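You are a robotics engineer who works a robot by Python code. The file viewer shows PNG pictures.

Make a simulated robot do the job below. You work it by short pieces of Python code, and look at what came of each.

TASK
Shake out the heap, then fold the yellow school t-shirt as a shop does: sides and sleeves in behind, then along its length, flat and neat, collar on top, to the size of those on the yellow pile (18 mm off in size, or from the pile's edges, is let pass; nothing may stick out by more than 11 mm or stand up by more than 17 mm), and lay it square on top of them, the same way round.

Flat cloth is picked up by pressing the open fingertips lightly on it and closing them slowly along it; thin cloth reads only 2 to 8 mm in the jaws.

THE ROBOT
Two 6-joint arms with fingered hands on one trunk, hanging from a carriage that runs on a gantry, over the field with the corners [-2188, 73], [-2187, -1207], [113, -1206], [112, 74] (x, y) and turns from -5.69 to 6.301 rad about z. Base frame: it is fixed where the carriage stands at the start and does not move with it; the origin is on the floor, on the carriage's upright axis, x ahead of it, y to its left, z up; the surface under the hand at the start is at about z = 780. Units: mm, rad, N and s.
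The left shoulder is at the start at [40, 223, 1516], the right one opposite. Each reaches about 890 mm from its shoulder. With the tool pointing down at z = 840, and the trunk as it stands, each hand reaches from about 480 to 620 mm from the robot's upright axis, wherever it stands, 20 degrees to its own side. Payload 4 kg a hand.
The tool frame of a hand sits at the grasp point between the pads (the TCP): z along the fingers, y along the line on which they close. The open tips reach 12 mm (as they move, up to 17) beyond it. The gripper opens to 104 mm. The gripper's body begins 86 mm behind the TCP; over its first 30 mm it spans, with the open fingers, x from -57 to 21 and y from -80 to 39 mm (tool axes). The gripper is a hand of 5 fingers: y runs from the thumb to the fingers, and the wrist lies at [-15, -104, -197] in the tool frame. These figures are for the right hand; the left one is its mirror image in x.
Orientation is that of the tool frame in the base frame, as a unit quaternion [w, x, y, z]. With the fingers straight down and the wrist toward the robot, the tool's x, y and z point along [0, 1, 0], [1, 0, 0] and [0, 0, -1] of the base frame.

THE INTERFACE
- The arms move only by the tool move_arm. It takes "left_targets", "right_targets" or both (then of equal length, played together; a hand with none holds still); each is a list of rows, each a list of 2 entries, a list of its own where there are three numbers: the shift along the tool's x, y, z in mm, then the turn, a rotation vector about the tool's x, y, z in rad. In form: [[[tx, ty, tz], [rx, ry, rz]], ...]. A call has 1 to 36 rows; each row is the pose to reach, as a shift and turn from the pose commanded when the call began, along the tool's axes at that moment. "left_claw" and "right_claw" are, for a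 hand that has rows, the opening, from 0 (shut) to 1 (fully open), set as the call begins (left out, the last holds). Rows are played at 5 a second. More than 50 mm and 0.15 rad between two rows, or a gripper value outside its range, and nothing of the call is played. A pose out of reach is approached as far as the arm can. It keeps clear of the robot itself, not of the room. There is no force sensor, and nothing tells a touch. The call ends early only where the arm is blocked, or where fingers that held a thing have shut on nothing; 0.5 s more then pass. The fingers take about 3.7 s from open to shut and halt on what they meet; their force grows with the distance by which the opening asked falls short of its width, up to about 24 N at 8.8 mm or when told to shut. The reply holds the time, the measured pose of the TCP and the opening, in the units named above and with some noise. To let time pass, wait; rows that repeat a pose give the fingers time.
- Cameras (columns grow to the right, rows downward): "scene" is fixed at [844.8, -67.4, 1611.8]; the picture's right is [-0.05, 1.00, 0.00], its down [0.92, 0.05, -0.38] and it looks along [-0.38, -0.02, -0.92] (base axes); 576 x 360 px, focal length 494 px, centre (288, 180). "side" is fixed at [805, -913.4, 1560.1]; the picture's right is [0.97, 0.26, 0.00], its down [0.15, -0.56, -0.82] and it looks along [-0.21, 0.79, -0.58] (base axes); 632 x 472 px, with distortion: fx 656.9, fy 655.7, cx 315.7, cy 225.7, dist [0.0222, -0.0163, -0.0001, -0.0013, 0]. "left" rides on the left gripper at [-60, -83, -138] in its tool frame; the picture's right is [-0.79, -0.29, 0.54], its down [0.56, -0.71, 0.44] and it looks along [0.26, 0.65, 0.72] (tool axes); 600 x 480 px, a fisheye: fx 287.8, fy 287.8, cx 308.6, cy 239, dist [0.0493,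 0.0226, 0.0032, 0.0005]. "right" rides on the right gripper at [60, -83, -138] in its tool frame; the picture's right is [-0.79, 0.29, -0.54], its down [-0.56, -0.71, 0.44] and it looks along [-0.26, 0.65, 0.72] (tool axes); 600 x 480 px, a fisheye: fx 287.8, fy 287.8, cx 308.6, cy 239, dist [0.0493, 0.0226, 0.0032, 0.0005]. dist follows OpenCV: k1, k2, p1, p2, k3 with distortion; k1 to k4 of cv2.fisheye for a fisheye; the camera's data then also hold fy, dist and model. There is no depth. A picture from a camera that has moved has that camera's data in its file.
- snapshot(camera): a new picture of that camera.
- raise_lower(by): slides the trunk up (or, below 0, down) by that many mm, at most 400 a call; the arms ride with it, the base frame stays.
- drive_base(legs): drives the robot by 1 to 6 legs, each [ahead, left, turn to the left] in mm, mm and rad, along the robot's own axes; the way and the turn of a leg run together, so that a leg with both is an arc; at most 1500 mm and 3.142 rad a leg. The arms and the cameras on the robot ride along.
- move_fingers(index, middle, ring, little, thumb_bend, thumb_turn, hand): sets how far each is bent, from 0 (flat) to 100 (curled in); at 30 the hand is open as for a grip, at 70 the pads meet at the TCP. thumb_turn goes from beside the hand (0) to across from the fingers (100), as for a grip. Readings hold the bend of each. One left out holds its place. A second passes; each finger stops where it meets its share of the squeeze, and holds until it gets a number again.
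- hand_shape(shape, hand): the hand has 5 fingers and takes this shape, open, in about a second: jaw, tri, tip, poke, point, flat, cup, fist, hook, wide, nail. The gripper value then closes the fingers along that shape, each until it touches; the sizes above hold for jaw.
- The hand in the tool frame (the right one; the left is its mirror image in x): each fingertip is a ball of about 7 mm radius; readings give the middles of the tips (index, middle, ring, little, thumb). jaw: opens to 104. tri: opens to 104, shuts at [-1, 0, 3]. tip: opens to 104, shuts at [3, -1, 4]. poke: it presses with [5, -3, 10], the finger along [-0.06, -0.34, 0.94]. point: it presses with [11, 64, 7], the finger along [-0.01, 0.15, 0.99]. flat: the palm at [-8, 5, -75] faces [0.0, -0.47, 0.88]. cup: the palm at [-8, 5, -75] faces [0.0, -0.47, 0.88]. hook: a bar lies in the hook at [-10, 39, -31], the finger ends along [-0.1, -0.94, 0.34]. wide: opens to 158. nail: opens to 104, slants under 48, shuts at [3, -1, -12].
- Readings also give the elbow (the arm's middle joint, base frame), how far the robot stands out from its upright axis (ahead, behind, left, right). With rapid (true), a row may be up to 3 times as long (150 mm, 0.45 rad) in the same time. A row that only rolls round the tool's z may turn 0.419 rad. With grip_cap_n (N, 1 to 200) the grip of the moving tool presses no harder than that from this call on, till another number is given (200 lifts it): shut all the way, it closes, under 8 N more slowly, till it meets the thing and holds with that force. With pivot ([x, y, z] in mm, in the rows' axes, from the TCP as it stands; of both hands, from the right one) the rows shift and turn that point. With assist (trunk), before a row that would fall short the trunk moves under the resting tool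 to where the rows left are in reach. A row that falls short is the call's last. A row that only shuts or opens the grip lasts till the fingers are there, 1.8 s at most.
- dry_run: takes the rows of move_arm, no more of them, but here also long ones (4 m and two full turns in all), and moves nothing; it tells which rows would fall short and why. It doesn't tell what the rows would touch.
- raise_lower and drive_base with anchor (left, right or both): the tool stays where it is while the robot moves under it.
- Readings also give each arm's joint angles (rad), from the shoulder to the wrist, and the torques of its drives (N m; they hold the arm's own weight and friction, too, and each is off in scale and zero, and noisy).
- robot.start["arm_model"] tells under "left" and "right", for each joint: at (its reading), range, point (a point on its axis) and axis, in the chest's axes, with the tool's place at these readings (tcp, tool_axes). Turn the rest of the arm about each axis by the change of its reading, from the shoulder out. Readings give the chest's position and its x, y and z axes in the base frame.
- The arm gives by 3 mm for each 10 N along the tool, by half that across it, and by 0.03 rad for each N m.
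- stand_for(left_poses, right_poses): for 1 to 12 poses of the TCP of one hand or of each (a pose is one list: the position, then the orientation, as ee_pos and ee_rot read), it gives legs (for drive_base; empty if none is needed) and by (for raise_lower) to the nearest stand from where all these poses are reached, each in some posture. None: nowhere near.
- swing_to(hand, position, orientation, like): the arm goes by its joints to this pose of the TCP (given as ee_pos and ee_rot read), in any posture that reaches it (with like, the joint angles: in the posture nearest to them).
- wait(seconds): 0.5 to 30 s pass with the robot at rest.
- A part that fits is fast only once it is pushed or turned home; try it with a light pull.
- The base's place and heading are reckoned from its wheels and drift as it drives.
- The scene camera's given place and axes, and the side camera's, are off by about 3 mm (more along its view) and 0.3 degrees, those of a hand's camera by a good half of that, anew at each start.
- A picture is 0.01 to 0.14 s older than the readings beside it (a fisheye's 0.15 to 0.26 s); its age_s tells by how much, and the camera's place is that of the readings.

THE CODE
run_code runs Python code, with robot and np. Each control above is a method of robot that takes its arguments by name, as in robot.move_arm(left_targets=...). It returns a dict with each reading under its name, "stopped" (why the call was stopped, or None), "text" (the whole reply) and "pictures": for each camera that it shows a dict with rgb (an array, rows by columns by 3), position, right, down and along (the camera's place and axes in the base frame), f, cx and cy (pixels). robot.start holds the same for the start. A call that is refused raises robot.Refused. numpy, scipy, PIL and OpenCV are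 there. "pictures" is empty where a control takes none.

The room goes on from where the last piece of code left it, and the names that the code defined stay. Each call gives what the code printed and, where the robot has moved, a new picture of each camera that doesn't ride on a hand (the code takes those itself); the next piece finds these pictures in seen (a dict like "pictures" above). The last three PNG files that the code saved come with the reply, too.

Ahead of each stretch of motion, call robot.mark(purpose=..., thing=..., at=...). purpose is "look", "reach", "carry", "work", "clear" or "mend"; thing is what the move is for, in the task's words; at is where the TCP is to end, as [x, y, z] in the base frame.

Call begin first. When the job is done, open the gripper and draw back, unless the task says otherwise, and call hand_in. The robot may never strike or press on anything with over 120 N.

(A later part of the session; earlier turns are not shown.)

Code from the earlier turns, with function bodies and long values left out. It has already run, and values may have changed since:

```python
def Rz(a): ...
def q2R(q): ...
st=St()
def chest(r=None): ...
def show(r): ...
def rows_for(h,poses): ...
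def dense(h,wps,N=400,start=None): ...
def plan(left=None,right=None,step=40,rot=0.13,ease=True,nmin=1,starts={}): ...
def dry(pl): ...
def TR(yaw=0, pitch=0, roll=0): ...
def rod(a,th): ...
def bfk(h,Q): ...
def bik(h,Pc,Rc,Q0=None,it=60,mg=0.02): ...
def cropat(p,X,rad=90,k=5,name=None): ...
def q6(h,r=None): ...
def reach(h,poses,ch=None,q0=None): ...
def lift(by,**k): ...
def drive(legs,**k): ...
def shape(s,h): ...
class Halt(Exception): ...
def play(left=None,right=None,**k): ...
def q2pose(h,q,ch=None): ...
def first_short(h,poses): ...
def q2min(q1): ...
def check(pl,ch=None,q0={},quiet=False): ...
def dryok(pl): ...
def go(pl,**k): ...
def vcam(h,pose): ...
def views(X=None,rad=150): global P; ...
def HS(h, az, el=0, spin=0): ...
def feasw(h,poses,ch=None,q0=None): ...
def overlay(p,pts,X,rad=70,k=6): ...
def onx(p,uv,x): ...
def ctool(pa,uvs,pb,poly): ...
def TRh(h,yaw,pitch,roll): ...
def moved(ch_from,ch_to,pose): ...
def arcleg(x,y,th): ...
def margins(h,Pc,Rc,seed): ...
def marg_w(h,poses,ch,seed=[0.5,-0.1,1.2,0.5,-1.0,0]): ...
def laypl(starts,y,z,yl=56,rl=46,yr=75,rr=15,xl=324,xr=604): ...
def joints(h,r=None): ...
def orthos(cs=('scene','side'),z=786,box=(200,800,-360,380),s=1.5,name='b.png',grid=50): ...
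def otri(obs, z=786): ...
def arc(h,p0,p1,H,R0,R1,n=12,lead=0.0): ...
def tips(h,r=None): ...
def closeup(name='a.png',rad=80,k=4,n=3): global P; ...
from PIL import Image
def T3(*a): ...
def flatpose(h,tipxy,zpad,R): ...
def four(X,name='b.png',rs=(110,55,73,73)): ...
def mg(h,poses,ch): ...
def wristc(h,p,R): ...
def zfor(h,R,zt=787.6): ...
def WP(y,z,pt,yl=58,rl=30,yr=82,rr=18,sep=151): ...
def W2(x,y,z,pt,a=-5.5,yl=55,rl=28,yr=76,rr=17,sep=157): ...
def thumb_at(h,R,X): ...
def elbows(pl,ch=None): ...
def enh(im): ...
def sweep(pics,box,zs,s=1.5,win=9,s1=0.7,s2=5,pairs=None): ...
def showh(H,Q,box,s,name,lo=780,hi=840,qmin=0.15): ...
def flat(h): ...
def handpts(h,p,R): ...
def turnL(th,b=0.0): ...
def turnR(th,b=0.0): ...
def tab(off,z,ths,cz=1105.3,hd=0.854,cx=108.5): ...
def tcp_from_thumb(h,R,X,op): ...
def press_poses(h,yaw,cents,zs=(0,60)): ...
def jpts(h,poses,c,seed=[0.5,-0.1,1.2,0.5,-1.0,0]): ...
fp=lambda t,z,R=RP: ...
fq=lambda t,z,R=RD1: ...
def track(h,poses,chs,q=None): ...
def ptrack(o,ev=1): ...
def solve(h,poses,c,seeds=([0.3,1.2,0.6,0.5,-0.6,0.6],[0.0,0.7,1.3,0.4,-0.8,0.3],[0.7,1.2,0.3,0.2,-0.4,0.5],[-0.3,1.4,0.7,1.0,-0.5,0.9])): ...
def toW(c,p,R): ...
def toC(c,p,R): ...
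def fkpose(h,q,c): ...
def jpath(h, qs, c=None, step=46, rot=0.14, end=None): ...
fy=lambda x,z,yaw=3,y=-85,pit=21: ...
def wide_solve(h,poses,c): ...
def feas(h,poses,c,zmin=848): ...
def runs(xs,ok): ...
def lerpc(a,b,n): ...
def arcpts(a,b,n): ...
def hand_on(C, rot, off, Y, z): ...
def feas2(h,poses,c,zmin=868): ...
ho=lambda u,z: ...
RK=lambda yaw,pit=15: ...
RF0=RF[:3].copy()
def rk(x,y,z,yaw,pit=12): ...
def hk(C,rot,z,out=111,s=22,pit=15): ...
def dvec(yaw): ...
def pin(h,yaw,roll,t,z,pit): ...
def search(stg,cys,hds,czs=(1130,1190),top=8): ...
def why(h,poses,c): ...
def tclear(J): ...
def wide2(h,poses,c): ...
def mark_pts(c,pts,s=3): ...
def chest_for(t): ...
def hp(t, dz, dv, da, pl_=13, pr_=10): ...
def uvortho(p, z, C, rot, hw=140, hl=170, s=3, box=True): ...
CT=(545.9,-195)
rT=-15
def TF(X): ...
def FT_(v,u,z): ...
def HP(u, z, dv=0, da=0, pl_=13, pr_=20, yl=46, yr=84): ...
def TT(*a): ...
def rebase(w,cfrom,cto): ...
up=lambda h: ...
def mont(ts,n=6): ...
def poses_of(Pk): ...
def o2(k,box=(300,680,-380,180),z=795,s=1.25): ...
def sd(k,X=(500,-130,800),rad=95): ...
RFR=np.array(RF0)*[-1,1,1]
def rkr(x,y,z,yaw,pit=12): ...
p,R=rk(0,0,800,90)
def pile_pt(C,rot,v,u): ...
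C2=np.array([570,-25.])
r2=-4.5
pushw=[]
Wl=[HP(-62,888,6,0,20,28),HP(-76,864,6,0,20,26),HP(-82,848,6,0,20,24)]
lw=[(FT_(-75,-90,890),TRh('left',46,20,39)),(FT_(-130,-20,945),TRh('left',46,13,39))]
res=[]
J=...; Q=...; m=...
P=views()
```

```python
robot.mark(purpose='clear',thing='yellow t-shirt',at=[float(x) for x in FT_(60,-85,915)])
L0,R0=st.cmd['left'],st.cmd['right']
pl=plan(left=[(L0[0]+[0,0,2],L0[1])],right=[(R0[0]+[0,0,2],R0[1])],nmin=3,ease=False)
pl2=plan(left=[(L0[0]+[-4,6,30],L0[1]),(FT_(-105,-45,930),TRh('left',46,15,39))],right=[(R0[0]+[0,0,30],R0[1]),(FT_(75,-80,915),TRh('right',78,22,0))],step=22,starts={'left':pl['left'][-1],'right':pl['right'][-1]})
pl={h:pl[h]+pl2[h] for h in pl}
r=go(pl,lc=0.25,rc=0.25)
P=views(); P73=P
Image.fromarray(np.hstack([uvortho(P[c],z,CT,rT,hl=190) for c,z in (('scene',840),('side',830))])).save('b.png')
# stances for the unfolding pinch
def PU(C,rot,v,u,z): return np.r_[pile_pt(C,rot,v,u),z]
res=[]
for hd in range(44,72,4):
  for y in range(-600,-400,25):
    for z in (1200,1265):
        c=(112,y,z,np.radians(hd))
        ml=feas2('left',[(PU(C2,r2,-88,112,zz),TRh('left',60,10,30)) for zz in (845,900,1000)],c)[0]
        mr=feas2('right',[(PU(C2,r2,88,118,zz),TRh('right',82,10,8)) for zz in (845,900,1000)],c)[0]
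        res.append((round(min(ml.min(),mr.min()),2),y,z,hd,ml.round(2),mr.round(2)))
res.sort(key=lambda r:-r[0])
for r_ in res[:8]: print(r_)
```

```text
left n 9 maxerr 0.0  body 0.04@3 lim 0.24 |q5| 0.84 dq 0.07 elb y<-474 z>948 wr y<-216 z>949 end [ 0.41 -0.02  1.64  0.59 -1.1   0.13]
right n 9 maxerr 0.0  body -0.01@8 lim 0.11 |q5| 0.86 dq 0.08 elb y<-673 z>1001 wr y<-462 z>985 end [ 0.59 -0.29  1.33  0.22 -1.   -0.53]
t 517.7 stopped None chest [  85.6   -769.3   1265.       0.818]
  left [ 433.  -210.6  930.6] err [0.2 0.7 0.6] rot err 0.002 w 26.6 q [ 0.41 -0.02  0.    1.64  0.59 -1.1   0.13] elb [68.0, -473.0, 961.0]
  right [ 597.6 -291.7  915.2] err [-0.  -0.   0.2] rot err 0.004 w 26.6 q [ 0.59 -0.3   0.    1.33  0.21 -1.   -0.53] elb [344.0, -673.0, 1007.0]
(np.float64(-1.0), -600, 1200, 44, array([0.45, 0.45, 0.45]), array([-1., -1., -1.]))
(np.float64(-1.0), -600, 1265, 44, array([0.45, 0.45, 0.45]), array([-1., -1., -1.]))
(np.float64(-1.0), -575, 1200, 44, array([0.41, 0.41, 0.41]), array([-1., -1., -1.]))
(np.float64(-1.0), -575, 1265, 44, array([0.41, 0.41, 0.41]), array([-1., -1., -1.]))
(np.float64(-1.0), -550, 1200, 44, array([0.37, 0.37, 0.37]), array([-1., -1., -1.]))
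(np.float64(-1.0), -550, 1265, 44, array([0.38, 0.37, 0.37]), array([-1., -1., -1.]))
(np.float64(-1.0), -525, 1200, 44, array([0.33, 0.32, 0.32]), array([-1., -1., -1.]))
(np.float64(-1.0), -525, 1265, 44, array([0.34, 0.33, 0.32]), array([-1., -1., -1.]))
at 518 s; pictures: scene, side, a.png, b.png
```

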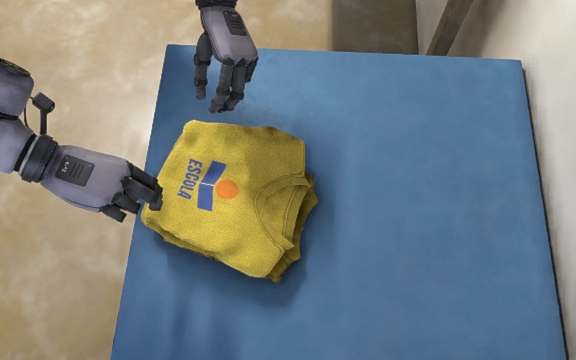

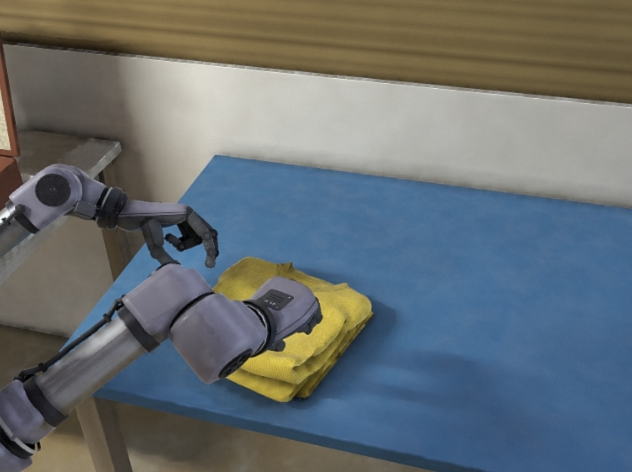

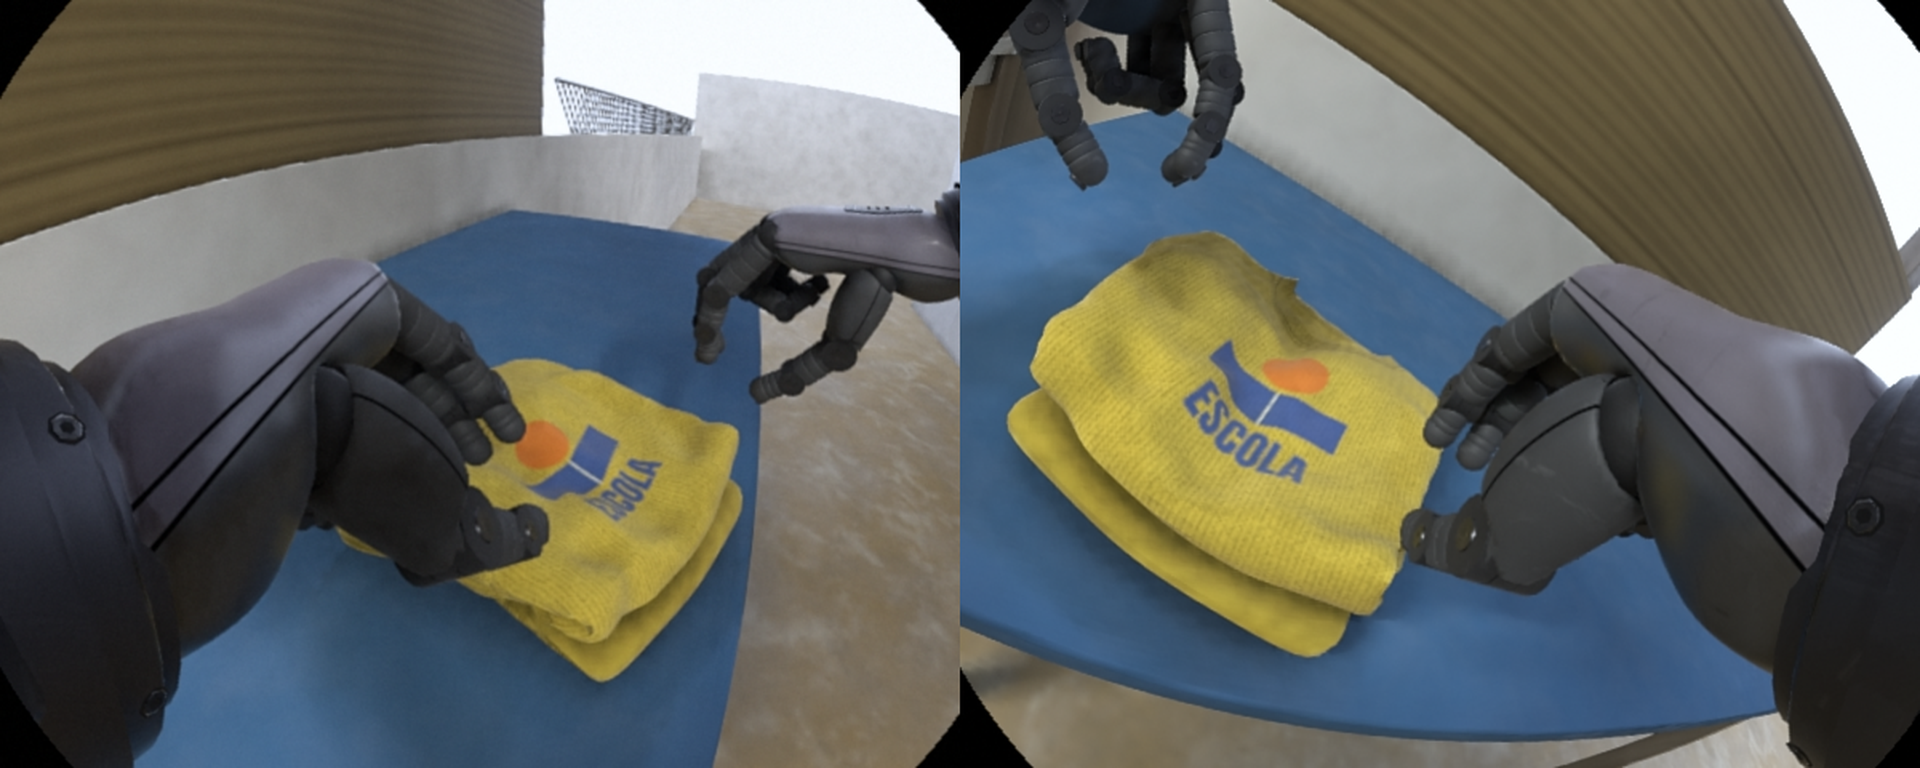

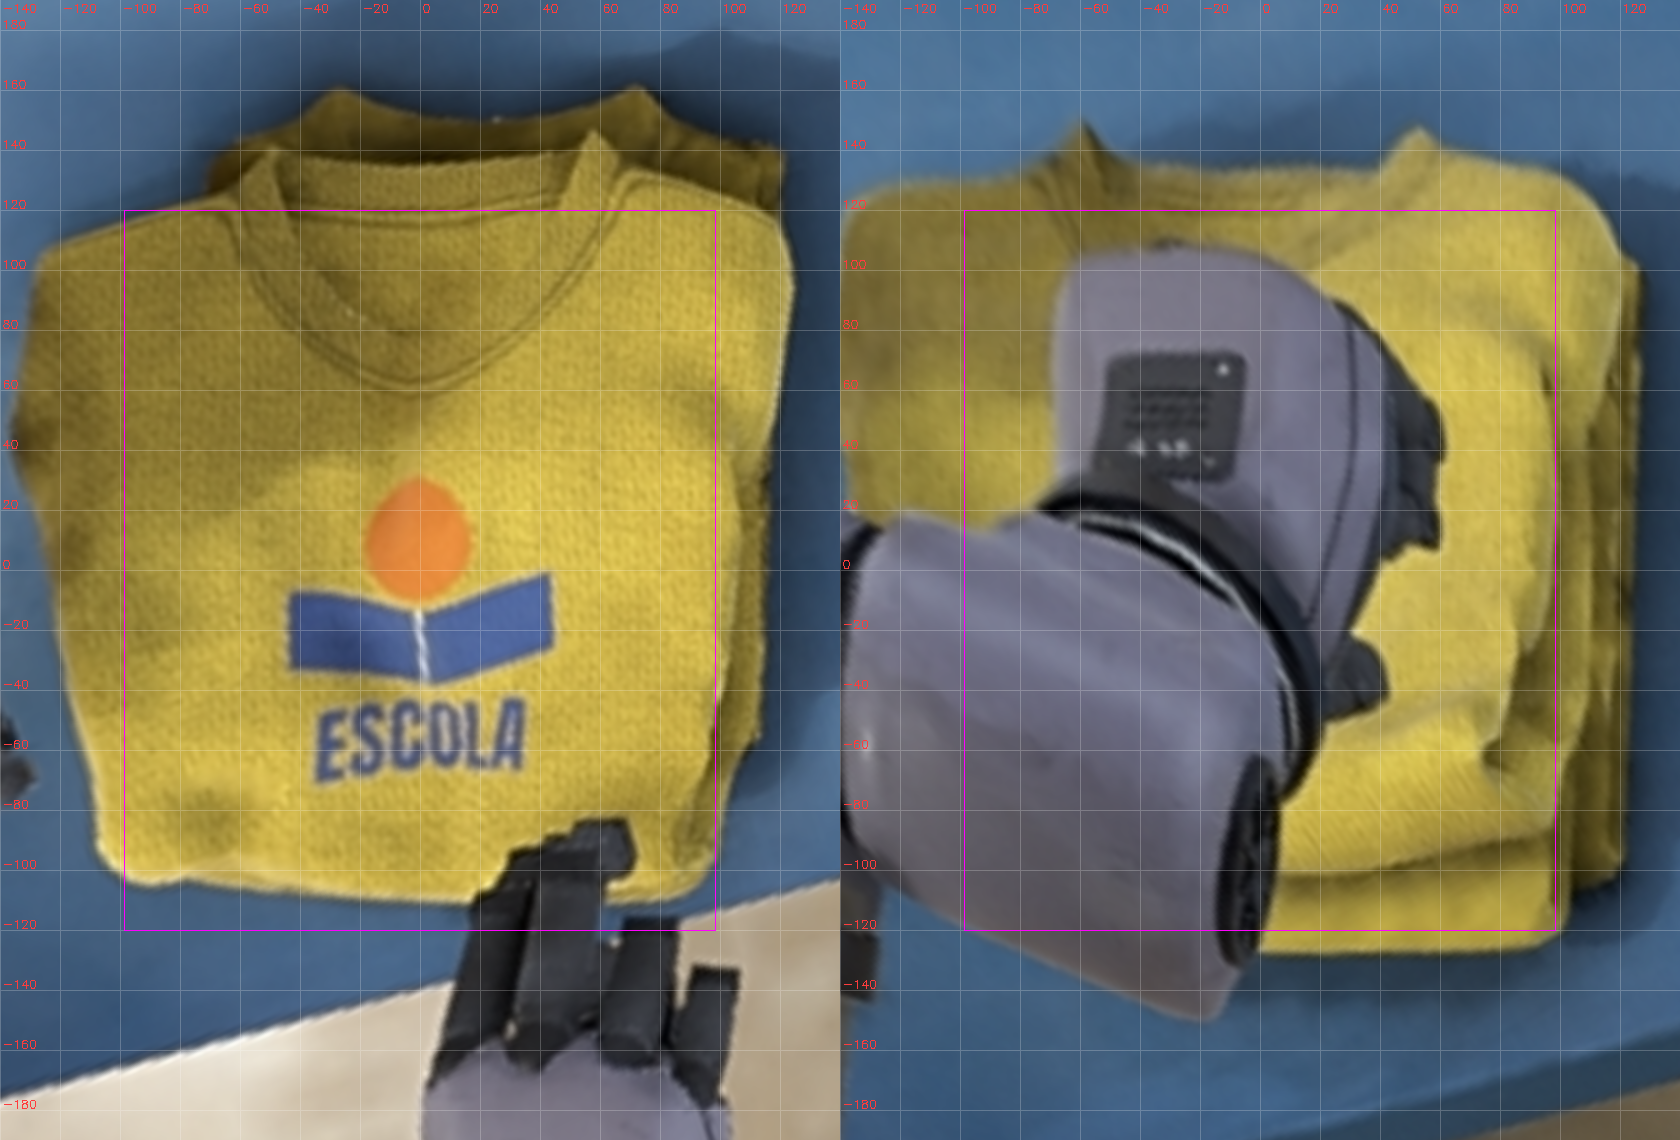

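```python
def best_stance(Lw,Rw,xs=(112,),ys=range(-600,-300,25),zs=(1135,1200),hds=range(36,72,4),n=5):
    res=[]
    for hd in hds:
        for y in ys:
            for x in xs:
                for z in zs:
                    c=(x,y,z,np.radians(hd))
                    mr=feas2('right',Rw,c)[0] if Rw else np.array([9])
                    if mr.min()<0: continue
                    ml=feas2('left',Lw,c)[0] if Lw else np.array([9])
                    res.append((round(float(min(ml.min(),mr.min())),2),x,y,z,hd,ml.round(2),mr.round(2)))
    res.sort(key=lambda r:-r[0])
    for r_ in res[:n]: print(r_)
    return res
for Cc,rr in (((570,-25),-4.5),((530,-25),-4.5),((500,-25),0)):
    for yl,rl in ((60,30),(60,55)):
        print(Cc,yl,rl)
        best_stance([(PU(Cc,rr,-88,112,zz),TRh('left',yl,10,rl)) for zz in (845,1000)],[(PU(Cc,rr,88,118,zz),TRh('right',82,10,4)) for zz in (845,1000)],n=3)
```

```text
(570, -25) 60 30
(-0.24, 112, -450, 1200, 48, array([-0.24, -0.19]), array([0.06, 0.19]))
(-0.26, 112, -450, 1135, 48, array([-0.26, -0.06]), array([0.19, 0.19]))
(-0.27, 112, -425, 1200, 44, array([-0.27, -0.24]), array([0.16, 0.13]))
(570, -25) 60 55
(0.19, 112, -475, 1135, 52, array([0.23, 0.19]), array([0.25, 0.24]))
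(0.16, 112, -500, 1135, 56, array([0.2 , 0.16]), array([0.21, 0.3 ]))
(0.13, 112, -425, 1200, 44, array([0.28, 0.26]), array([0.16, 0.13]))
(530, -25) 60 30
(0.11, 112, -525, 1135, 56, array([0.11, 0.11]), array([0.18, 0.22]))
(0.07, 112, -475, 1200, 48, array([0.07, 0.16]), array([0.08, 0.1 ]))
(0.05, 112, -450, 1200, 44, array([0.07, 0.17]), array([0.08, 0.05]))
(530, -25) 60 55
(0.23, 112, -500, 1135, 56, array([0.26, 0.23]), array([0.24, 0.23]))
(0.23, 112, -500, 1200, 56, array([0.28, 0.24]), array([0.25, 0.23]))
(0.2, 112, -525, 1200, 60, array([0.25, 0.2 ]), array([0.21, 0.29]))
(500, -25) 60 30
(0.15, 112, -525, 1135, 56, array([0.16, 0.15]), array([0.16, 0.15]))
(0.12, 112, -550, 1135, 60, array([0.14, 0.12]), array([0.22, 0.21]))
(0.09, 112, -500, 1135, 52, array([0.16, 0.18]), array([0.1 , 0.09]))
(500, -25) 60 55
(0.22, 112, -525, 1135, 60, array([0.28, 0.25]), array([0.22, 0.22]))
(0.22, 112, -525, 1200, 60, array([0.3 , 0.26]), array([0.23, 0.22]))
(0.22, 112, -550, 1200, 64, array([0.27, 0.22]), array([0.28, 0.28]))
at 518 s; pictures: none, as the robot has not moved
```

```python
def push_path(C_end,r_end,v=18,n=9):
    # integrate a normal push: 33 mm for the upper shirt alone, then both with the turn in the first 90 mm
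    out=[]; C=np.array(CT,float); rr=-15.; s=0
    pts=[(C.copy(),rr)]
    while C[1]<C_end:
        ds=2; a=np.radians(rr); C=C+ds*np.array([-np.sin(a),np.cos(a)]); s+=ds
        if s>30: rr=min(r_end,rr+ds*(r_end+15)/100)
        pts.append((C.copy(),rr))
    return [pts[i] for i in np.linspace(0,len(pts)-1,n).round().astype(int)]
pp=push_path(-20,-1); print([(c.round(),round(r,1)) for c,r in pp])
def rw(Cc,rr,u_,z_,v=18): 
    t=pile_pt(Cc,rr,v,u_); return rkr(t[0],t[1],z_,90+rr,14)
pushw=[rw(CT,-15,-152,880),rw(CT,-15,-150,804)]+[rw(c_,r_,-131,801) for c_,r_ in pp]
for c in [(85,-750,1265,np.radians(63)),(100,-750,1265,np.radians(65)),(112,-740,1265,np.radians(66)),(85,-730,1265,np.radians(61))]:
    print(np.round(c,2),feas2('right',pushw,c)[0].round(2))
c1=(90,-745,1265,np.radians(64))
o=track('right',[st.cmd['right']]*6,arcpts(chest(),c1,6)); ptrack(o)
```

```text
[(array([ 546., -195.]), -15.0), (array([ 552., -174.]), -15.0), (array([ 557., -152.]), -13.0), (array([ 562., -131.]), -10.0), (array([ 565., -109.]), -6.9), (array([567., -85.]), -3.5), (array([568., -63.]), -1), (array([568., -41.]), -1), (array([569., -19.]), -1)]
[  85.  -750.  1265.     1.1] [0.22 0.29 0.27 0.25 0.32 0.36 0.39 0.42 0.43 0.41 0.39]
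[ 100.   -750.   1265.      1.13] [0.18 0.26 0.25 0.23 0.32 0.36 0.4  0.42 0.44 0.42 0.4 ]
[ 112.   -740.   1265.      1.15] [0.13 0.23 0.22 0.21 0.31 0.36 0.4  0.43 0.44 0.42 0.4 ]
[  85.   -730.   1265.      1.06] [0.17 0.25 0.23 0.2  0.28 0.34 0.37 0.4  0.41 0.39 0.37]
  q [ 0.59 -0.29  1.33  0.22 -1.   -0.53] e 0.0 body -0.01 elb [ 345 -673 1007] wr [ 577 -462 1059]
  q [ 0.54 -0.23  1.43  0.23 -1.03 -0.48] e 0.0 body 0.04 elb [ 350 -674  992] wr [ 577 -462 1059]
  q [ 0.49 -0.16  1.52  0.25 -1.05 -0.43] e 0.0 body 0.09 elb [ 357 -677  979] wr [ 577 -462 1059]
  q [ 0.43 -0.08  1.6   0.27 -1.07 -0.37] e 0.0 body 0.15 elb [ 367 -682  967] wr [ 577 -462 1059]
  q [ 0.38 -0.    1.68  0.3  -1.07 -0.31] e 0.0 body 0.22 elb [ 380 -690  956] wr [ 577 -462 1059]
  q [ 0.31  0.09  1.76  0.32 -1.06 -0.23] e 0.0 body 0.30 elb [ 396 -700  949] wr [ 577 -462 1059]
at 518 s; pictures: none, as the robot has not moved
```

```python
robot.mark(purpose='mend',thing='yellow pile: push it back from the table edge',at=[float(x) for x in pushw[1][0]])
r=drive([arcleg(85,-742,np.radians(62))],anchor='right')
r=robot.move_fingers(index=30,middle=30,ring=28,little=22,thumb_bend=0,thumb_turn=0,hand='right'); st.r=r; print(r['right_bend'],r['right_fingertips'])
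pl=plan(right=[rw(CT,-15,-150,900),rw(CT,-15,-152,850),pushw[1]],step=25)
r=go(pl); print(r['right_bend'],r['right_fingertips'])
W=np.array(r['right_fingertips'])@q2R(r['right_ee_rot']).T+r['right_ee_pos']; print(np.array([TF(w) for w in W]))
P=views(); P74=P
Image.fromarray(np.hstack([uvortho(P[c],z,CT,rT,hl=190) for c,z in (('scene',810),('right',810))])).save('b.png')
```

```text
t 520.6 stopped None chest [  85.2   -741.9   1265.       1.084]
  left [ 274.  -111.7  930.3] err [0. 0. 0.] rot err 0.000 w 26.6 q [ 0.41 -0.02  0.    1.64  0.59 -1.1   0.13] elb [-9.0, -461.0, 961.0]
  right [ 597.4 -290.4  915.3] err [0. 0. 0.] rot err 0.000 w 26.6 q [ 0.34  0.06  0.    1.73  0.34 -1.07 -0.27] elb [388.0, -693.0, 952.0]
[40.0, 37.0, 85.0, 87.0, 12.0, 80.0] [[10.3, 44.9, 4.7], [-10.1, 48.8, 6.9], [-26.3, -2.6, -38.4], [-42.0, -7.0, -48.3], [25.8, -72.5, -6.1]]
right n 11 maxerr 0.0  body 0.06@6 lim 0.27 |q5| 0.98 dq 0.08 elb y<-700 z>921 wr y<-469 z>959 end [-0.07 -0.1   1.91  0.16 -0.98 -0.23]
t 524.6 stopped None chest [  85.2   -741.7   1265.       1.084]
  left [ 274.  -111.5  930.4] err [0.  0.2 0.1] rot err 0.003 w 26.6 q [ 0.41 -0.02  0.    1.64  0.59 -1.1   0.13] elb [-9.0, -461.0, 961.0]
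  right [ 496.4 -396.9  794.2] err [-0.2  0.2 -0.3] rot err 0.005 w 138.3 q [-0.07 -0.1   0.    1.91  0.15 -0.98 -0.23] elb [273.0, -787.0, 921.0]
[33.0, 30.0, 55.0, 63.0, 6.0, 26.0] [[10.2, 52.3, 5.3], [-10.4, 59.1, 4.7], [-28.5, 32.1, -9.8], [-47.7, 23.9, -23.8], [94.4, -61.2, -54.5]]
[[  -2.8 -155.4  802.3]
 [  18.1 -149.9  803.1]
 [  35.4 -180.4  809.3]
 [  54.8 -192.6  819.5]
 [ -90.1 -276.1  839.1]]
at 525 s; pictures: scene, side, a.png, b.png
```

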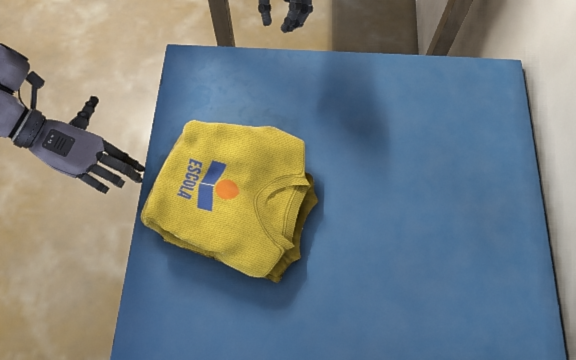

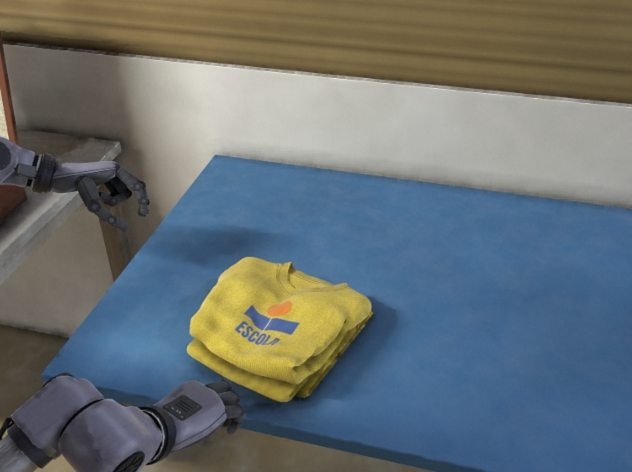

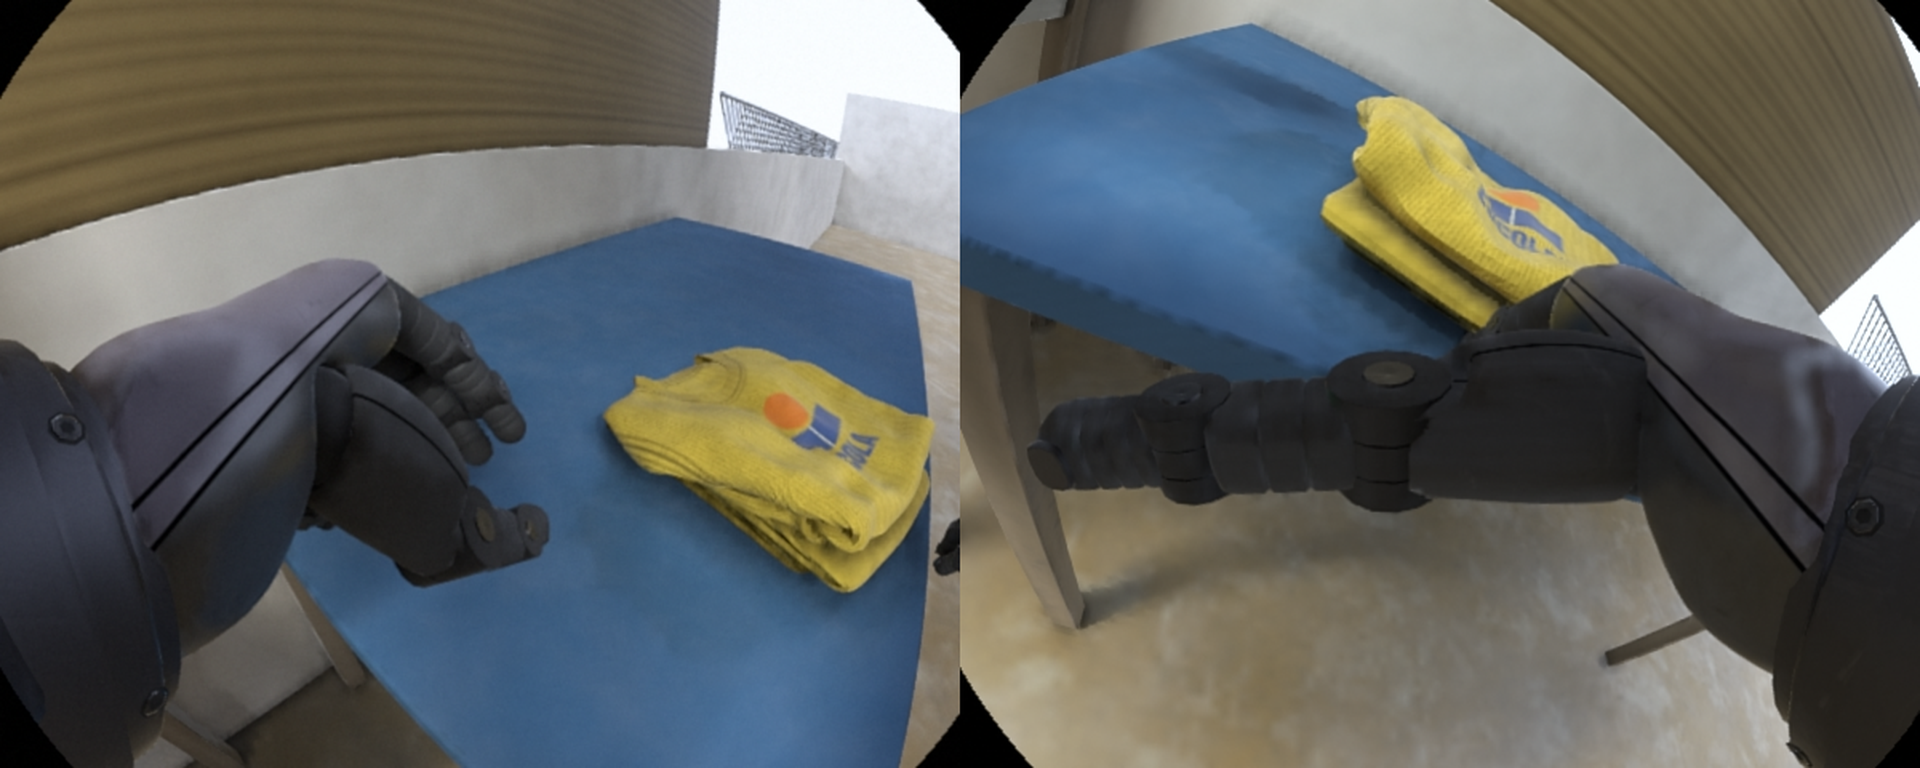

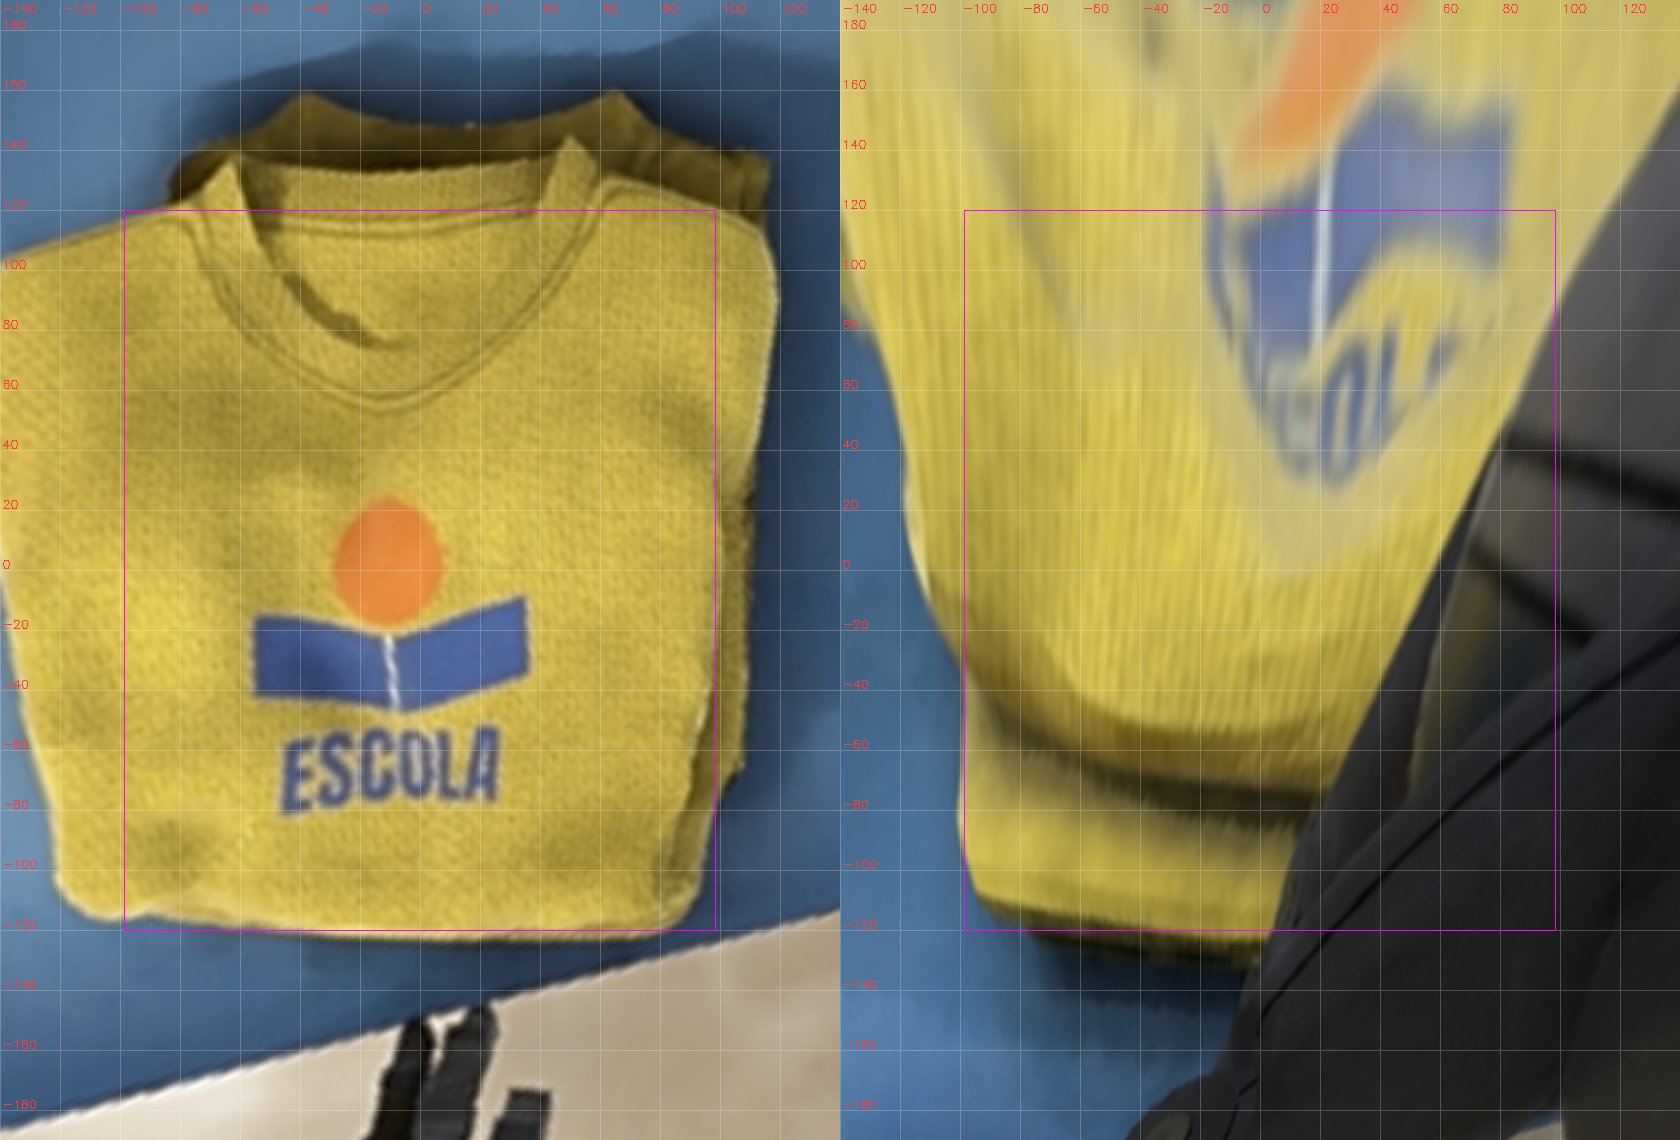

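```python
r=robot.move_fingers(index=30,middle=30,ring=28,little=22,hand='right'); st.r=r; print(r['right_bend'],r['right_fingertips'],r['text'][-300:])
```

```text
[31.0, 30.0, 46.0, 54.0, 3.0, 0.0] [[11.3, 57.4, 3.6], [-10.4, 59.1, 4.7], [-29.8, 40.9, -4.1], [-49.6, 31.1, -18.1], [107.4, -46.6, -87.7]]  -0.7, 0.92, -0.15]
right_elbow: [273.0, -787.0, 922.0]
trunk travel left (down, up): [-438.0, 362.0]
robot x, y, heading: [87.6, -739.5, 1.081]
stands out: [700.0, 90.0, 320.0, 300.0]
chest position: [85.3, -741.8, 1265.0]
chest axes: [[0.4678, 0.8838, 0.0], [-0.8838, 0.4678, 0.0], [0.0, 0.0, 1.0]]
at 526 s; pictures: scene, side
```

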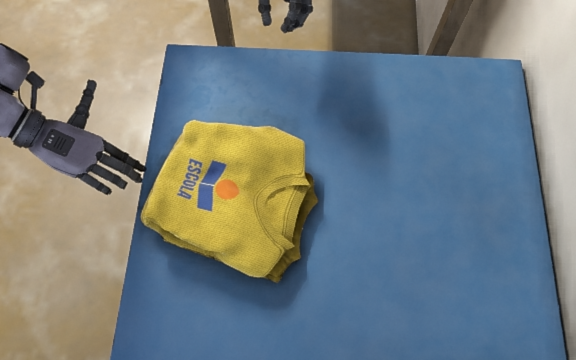

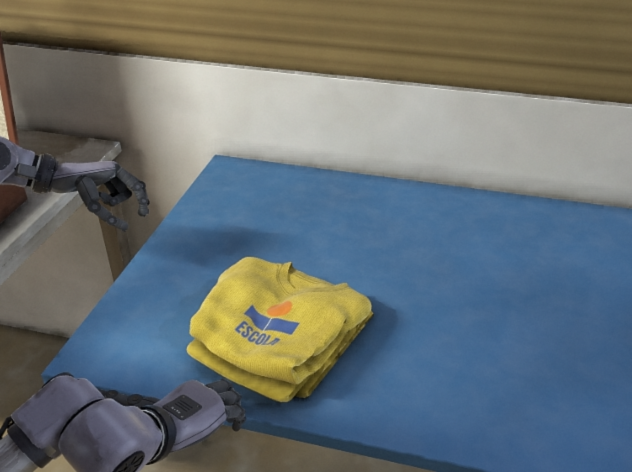

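```python
r=robot.wait(seconds=2.2); st.r=r; print(r['right_bend'],r['right_fingertips'])
W=np.array(r['right_fingertips'])@q2R(r['right_ee_rot']).T+r['right_ee_pos']; print(np.array([TF(w) for w in W]))
if r['right_bend'][2]<31:
    robot.mark(purpose='mend',thing='yellow pile: push it back from the table edge',at=[float(x) for x in pushw[-1][0]])
    r=go(plan(right=pushw[2:6],step=12,rot=0.04))
    P=views(); P75=P
    orthos(z=820,box=(380,760,-340,120),s=2.2)
```

```text
[31.0, 30.0, 31.0, 41.0, 2.0, 0.0] [[11.3, 57.4, 3.6], [-10.4, 59.1, 4.7], [-31.0, 58.7, 0.3], [-53.1, 47.0, -16.9], [107.3, -45.6, -88.9]]
[[  -3.3 -150.8  805.9]
 [  18.3 -149.9  803.7]
 [  39.1 -152.2  806.3]
 [  61.4 -168.8  818.5]
 [ -99.8 -268.9  877.5]]
at 528 s; pictures: scene, side
```

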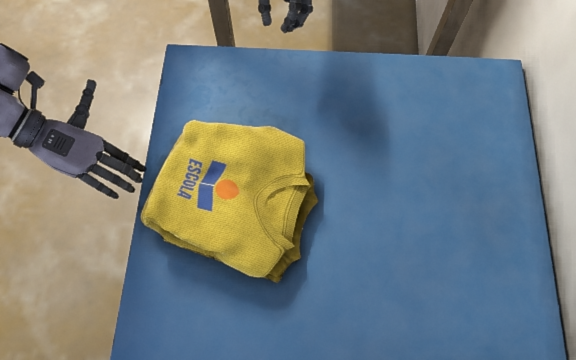

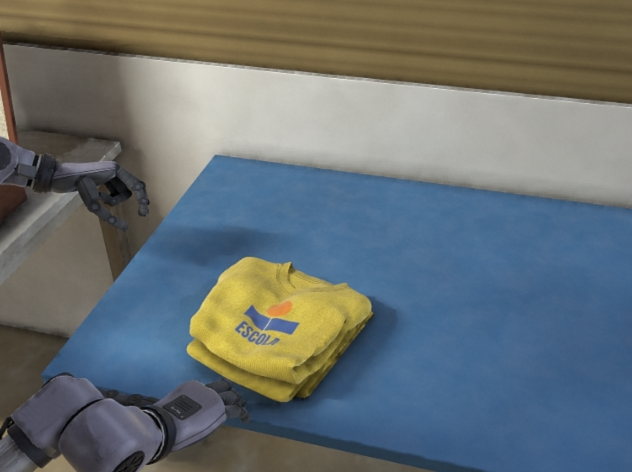

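```python
robot.mark(purpose='mend',thing='yellow pile: push it back from the table edge',at=[float(x) for x in pushw[-1][0]])
pushw=[rw(c_,r_,-131,802) for c_,r_ in pp]
r=go(plan(right=pushw[0:6],step=13,rot=0.04)); print(r['right_bend'])
P=views(); P75=P
orthos(z=820,box=(380,760,-340,120),s=2.2)
```

```text
right n 12 maxerr 0.0  body 0.07@2 lim 0.29 |q5| 0.96 dq 0.06 elb y<-676 z>922 wr y<-426 z>957 end [ 0.37  0.    1.38  0.43 -0.96 -0.45]
t 531.0 stopped None chest [  85.4   -742.    1265.       1.084]
  left [ 274.2 -112.   930.1] err [ 0.2 -0.3 -0.2] rot err 0.001 w 26.6 q [ 0.41 -0.02  0.    1.64  0.59 -1.1   0.13] elb [-9.0, -461.0, 961.0]
  right [ 561.1 -275.1  793.6] err [ 1.  -0.9  1.1] rot err 0.011 w 153.9 q [ 0.37  0.01  0.    1.39  0.43 -0.95 -0.45] elb [374.0, -678.0, 954.0]
[31.0, 30.0, 28.0, 22.0, 2.0, 0.0]
at 531 s; pictures: scene, side, a.png, b.png
```

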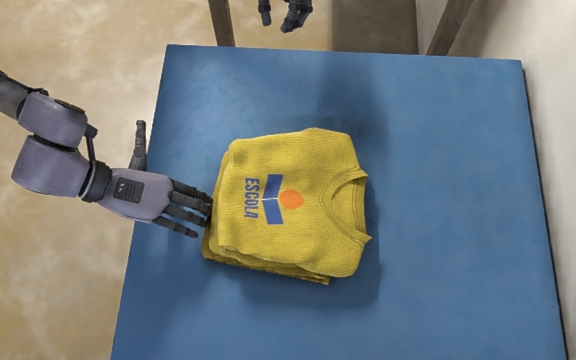

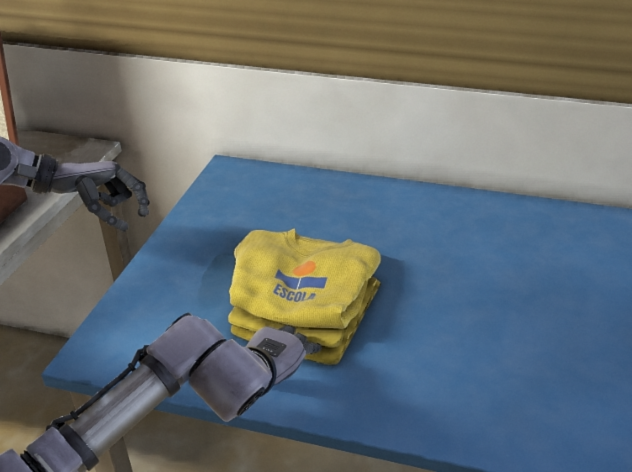

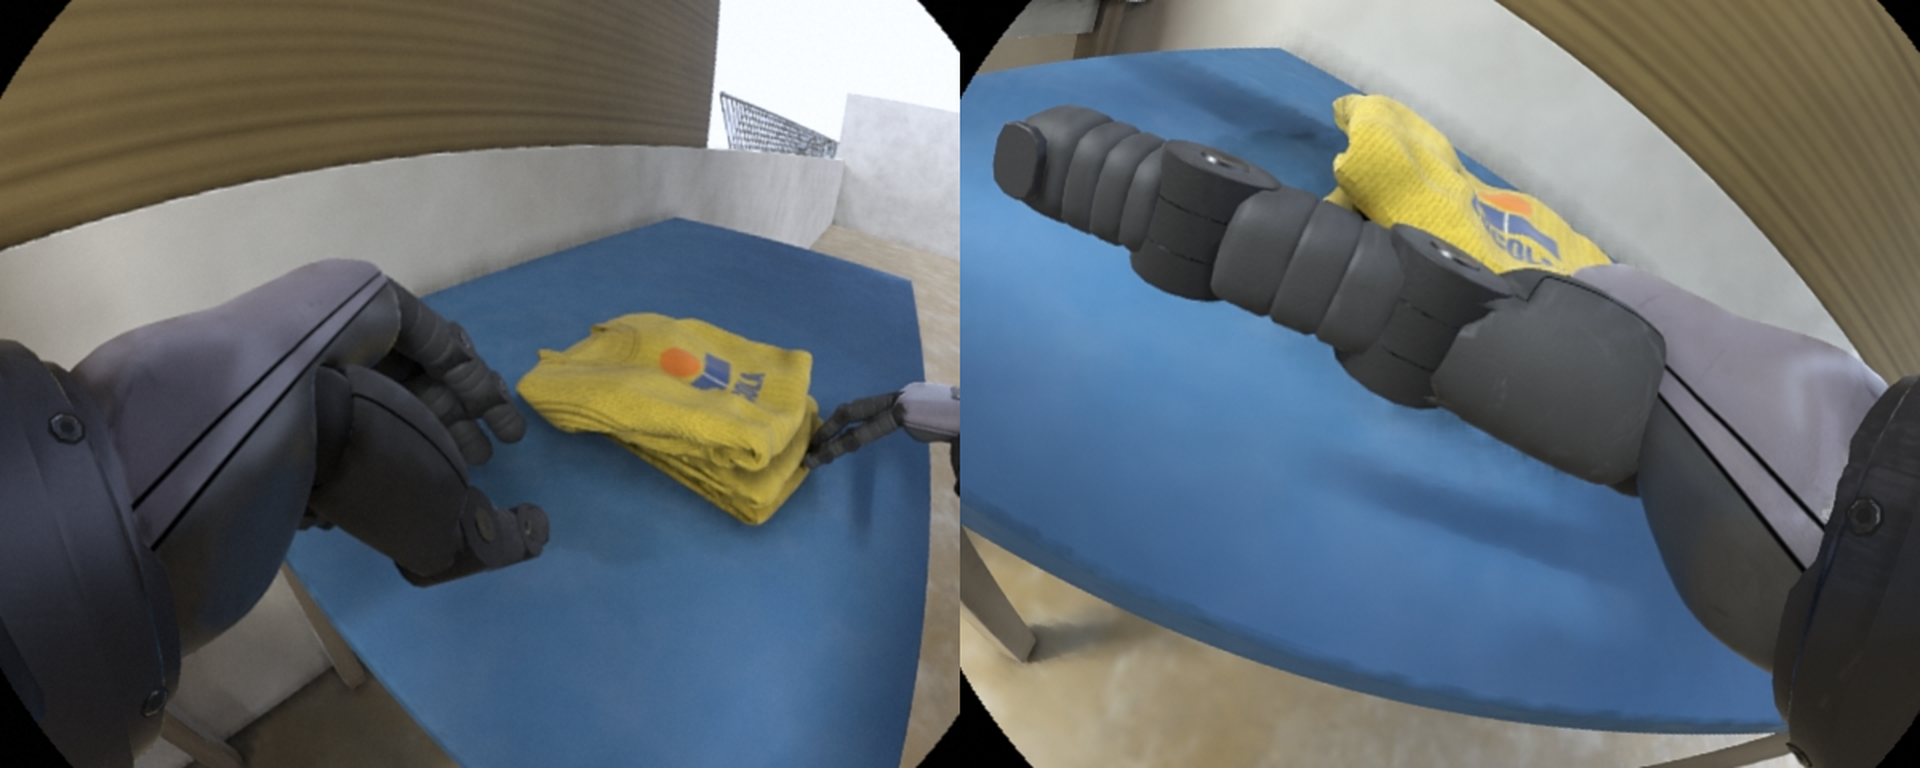

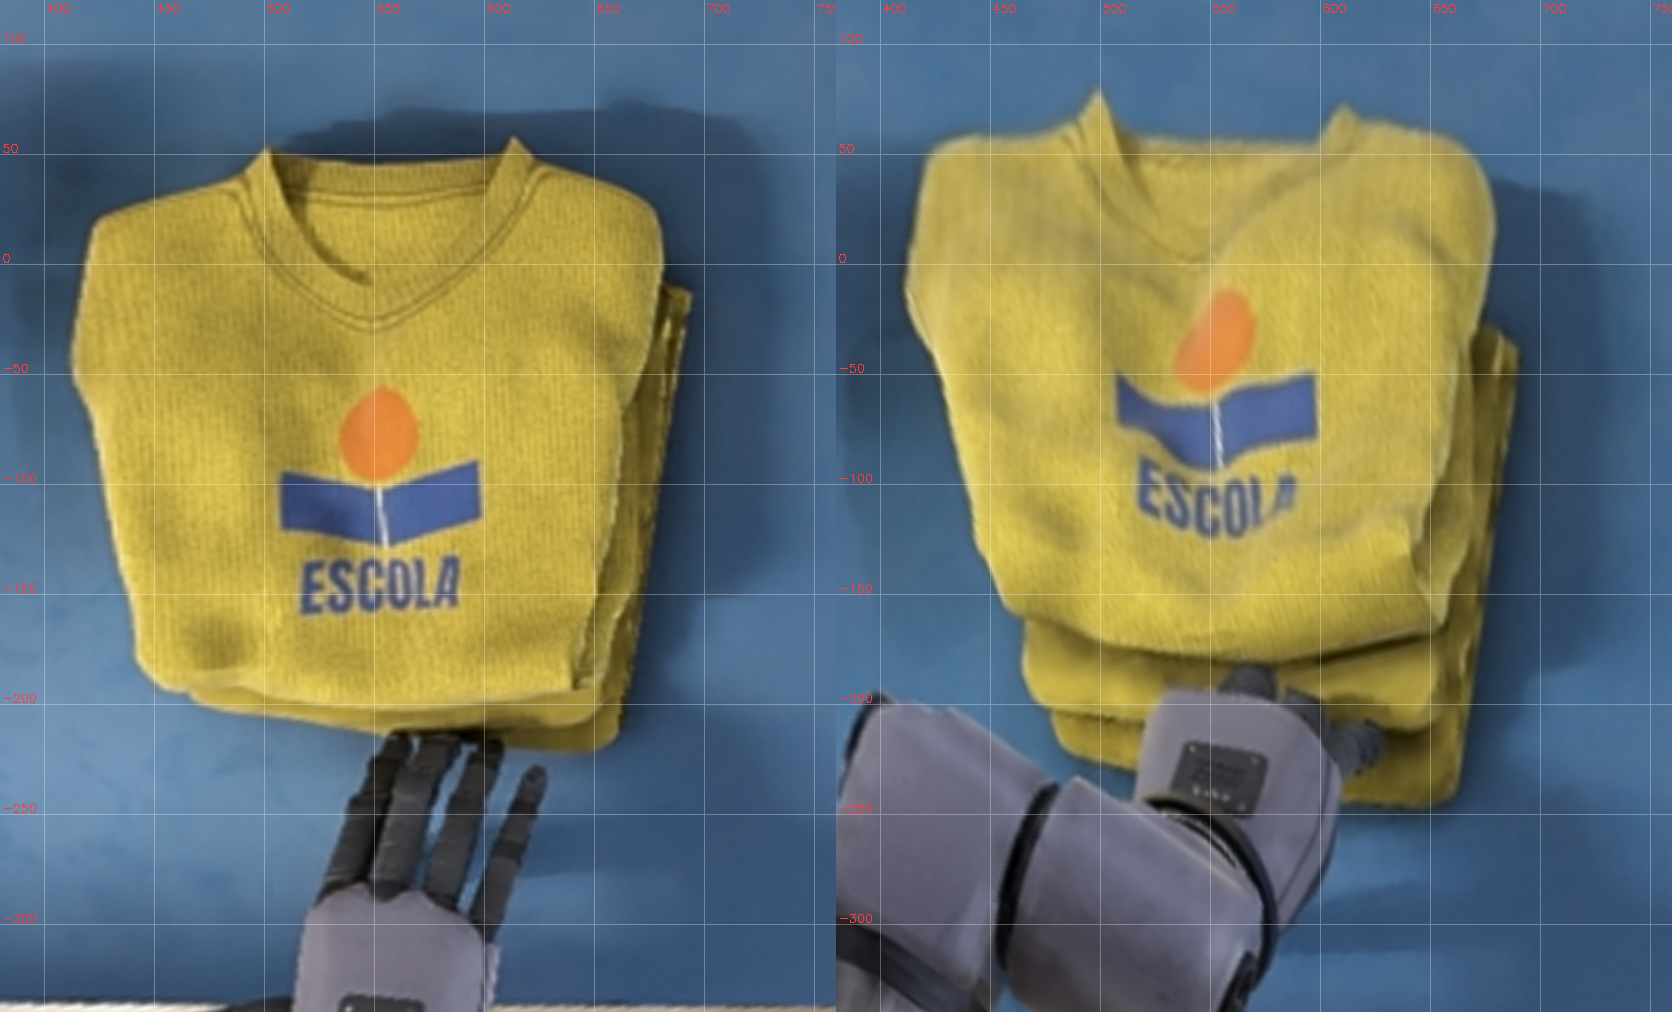

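```python
r=go(plan(right=[rw(c_,r_+0.5,-131,801) for c_,r_ in pp[6:]],step=13,rot=0.04))
P=views(); P76=P
orthos(z=820,box=(380,760,-240,180),s=2.4)
```

```text
right n 7 maxerr 0.0  body 0.23@0 lim 0.38 |q5| 0.85 dq 0.07 elb y<-610 z>959 wr y<-359 z>956 end [ 0.62 -0.02  1.    0.49 -0.85 -0.57]
t 533.0 stopped None chest [  85.4   -742.    1265.       1.084]
  left [ 274.2 -111.9  930.3] err [ 0.2 -0.2  0. ] rot err 0.001 w 26.6 q [ 0.41 -0.02  0.    1.64  0.59 -1.1   0.13] elb [-9.0, -461.0, 961.0]
  right [ 572.  -209.   791.5] err [ 0.3 -0.7  0. ] rot err 0.006 w 152.4 q [ 0.61 -0.02  0.    1.01  0.49 -0.85 -0.57] elb [400.0, -612.0, 1001.0]
at 533 s; pictures: scene, side, a.png, b.png
```

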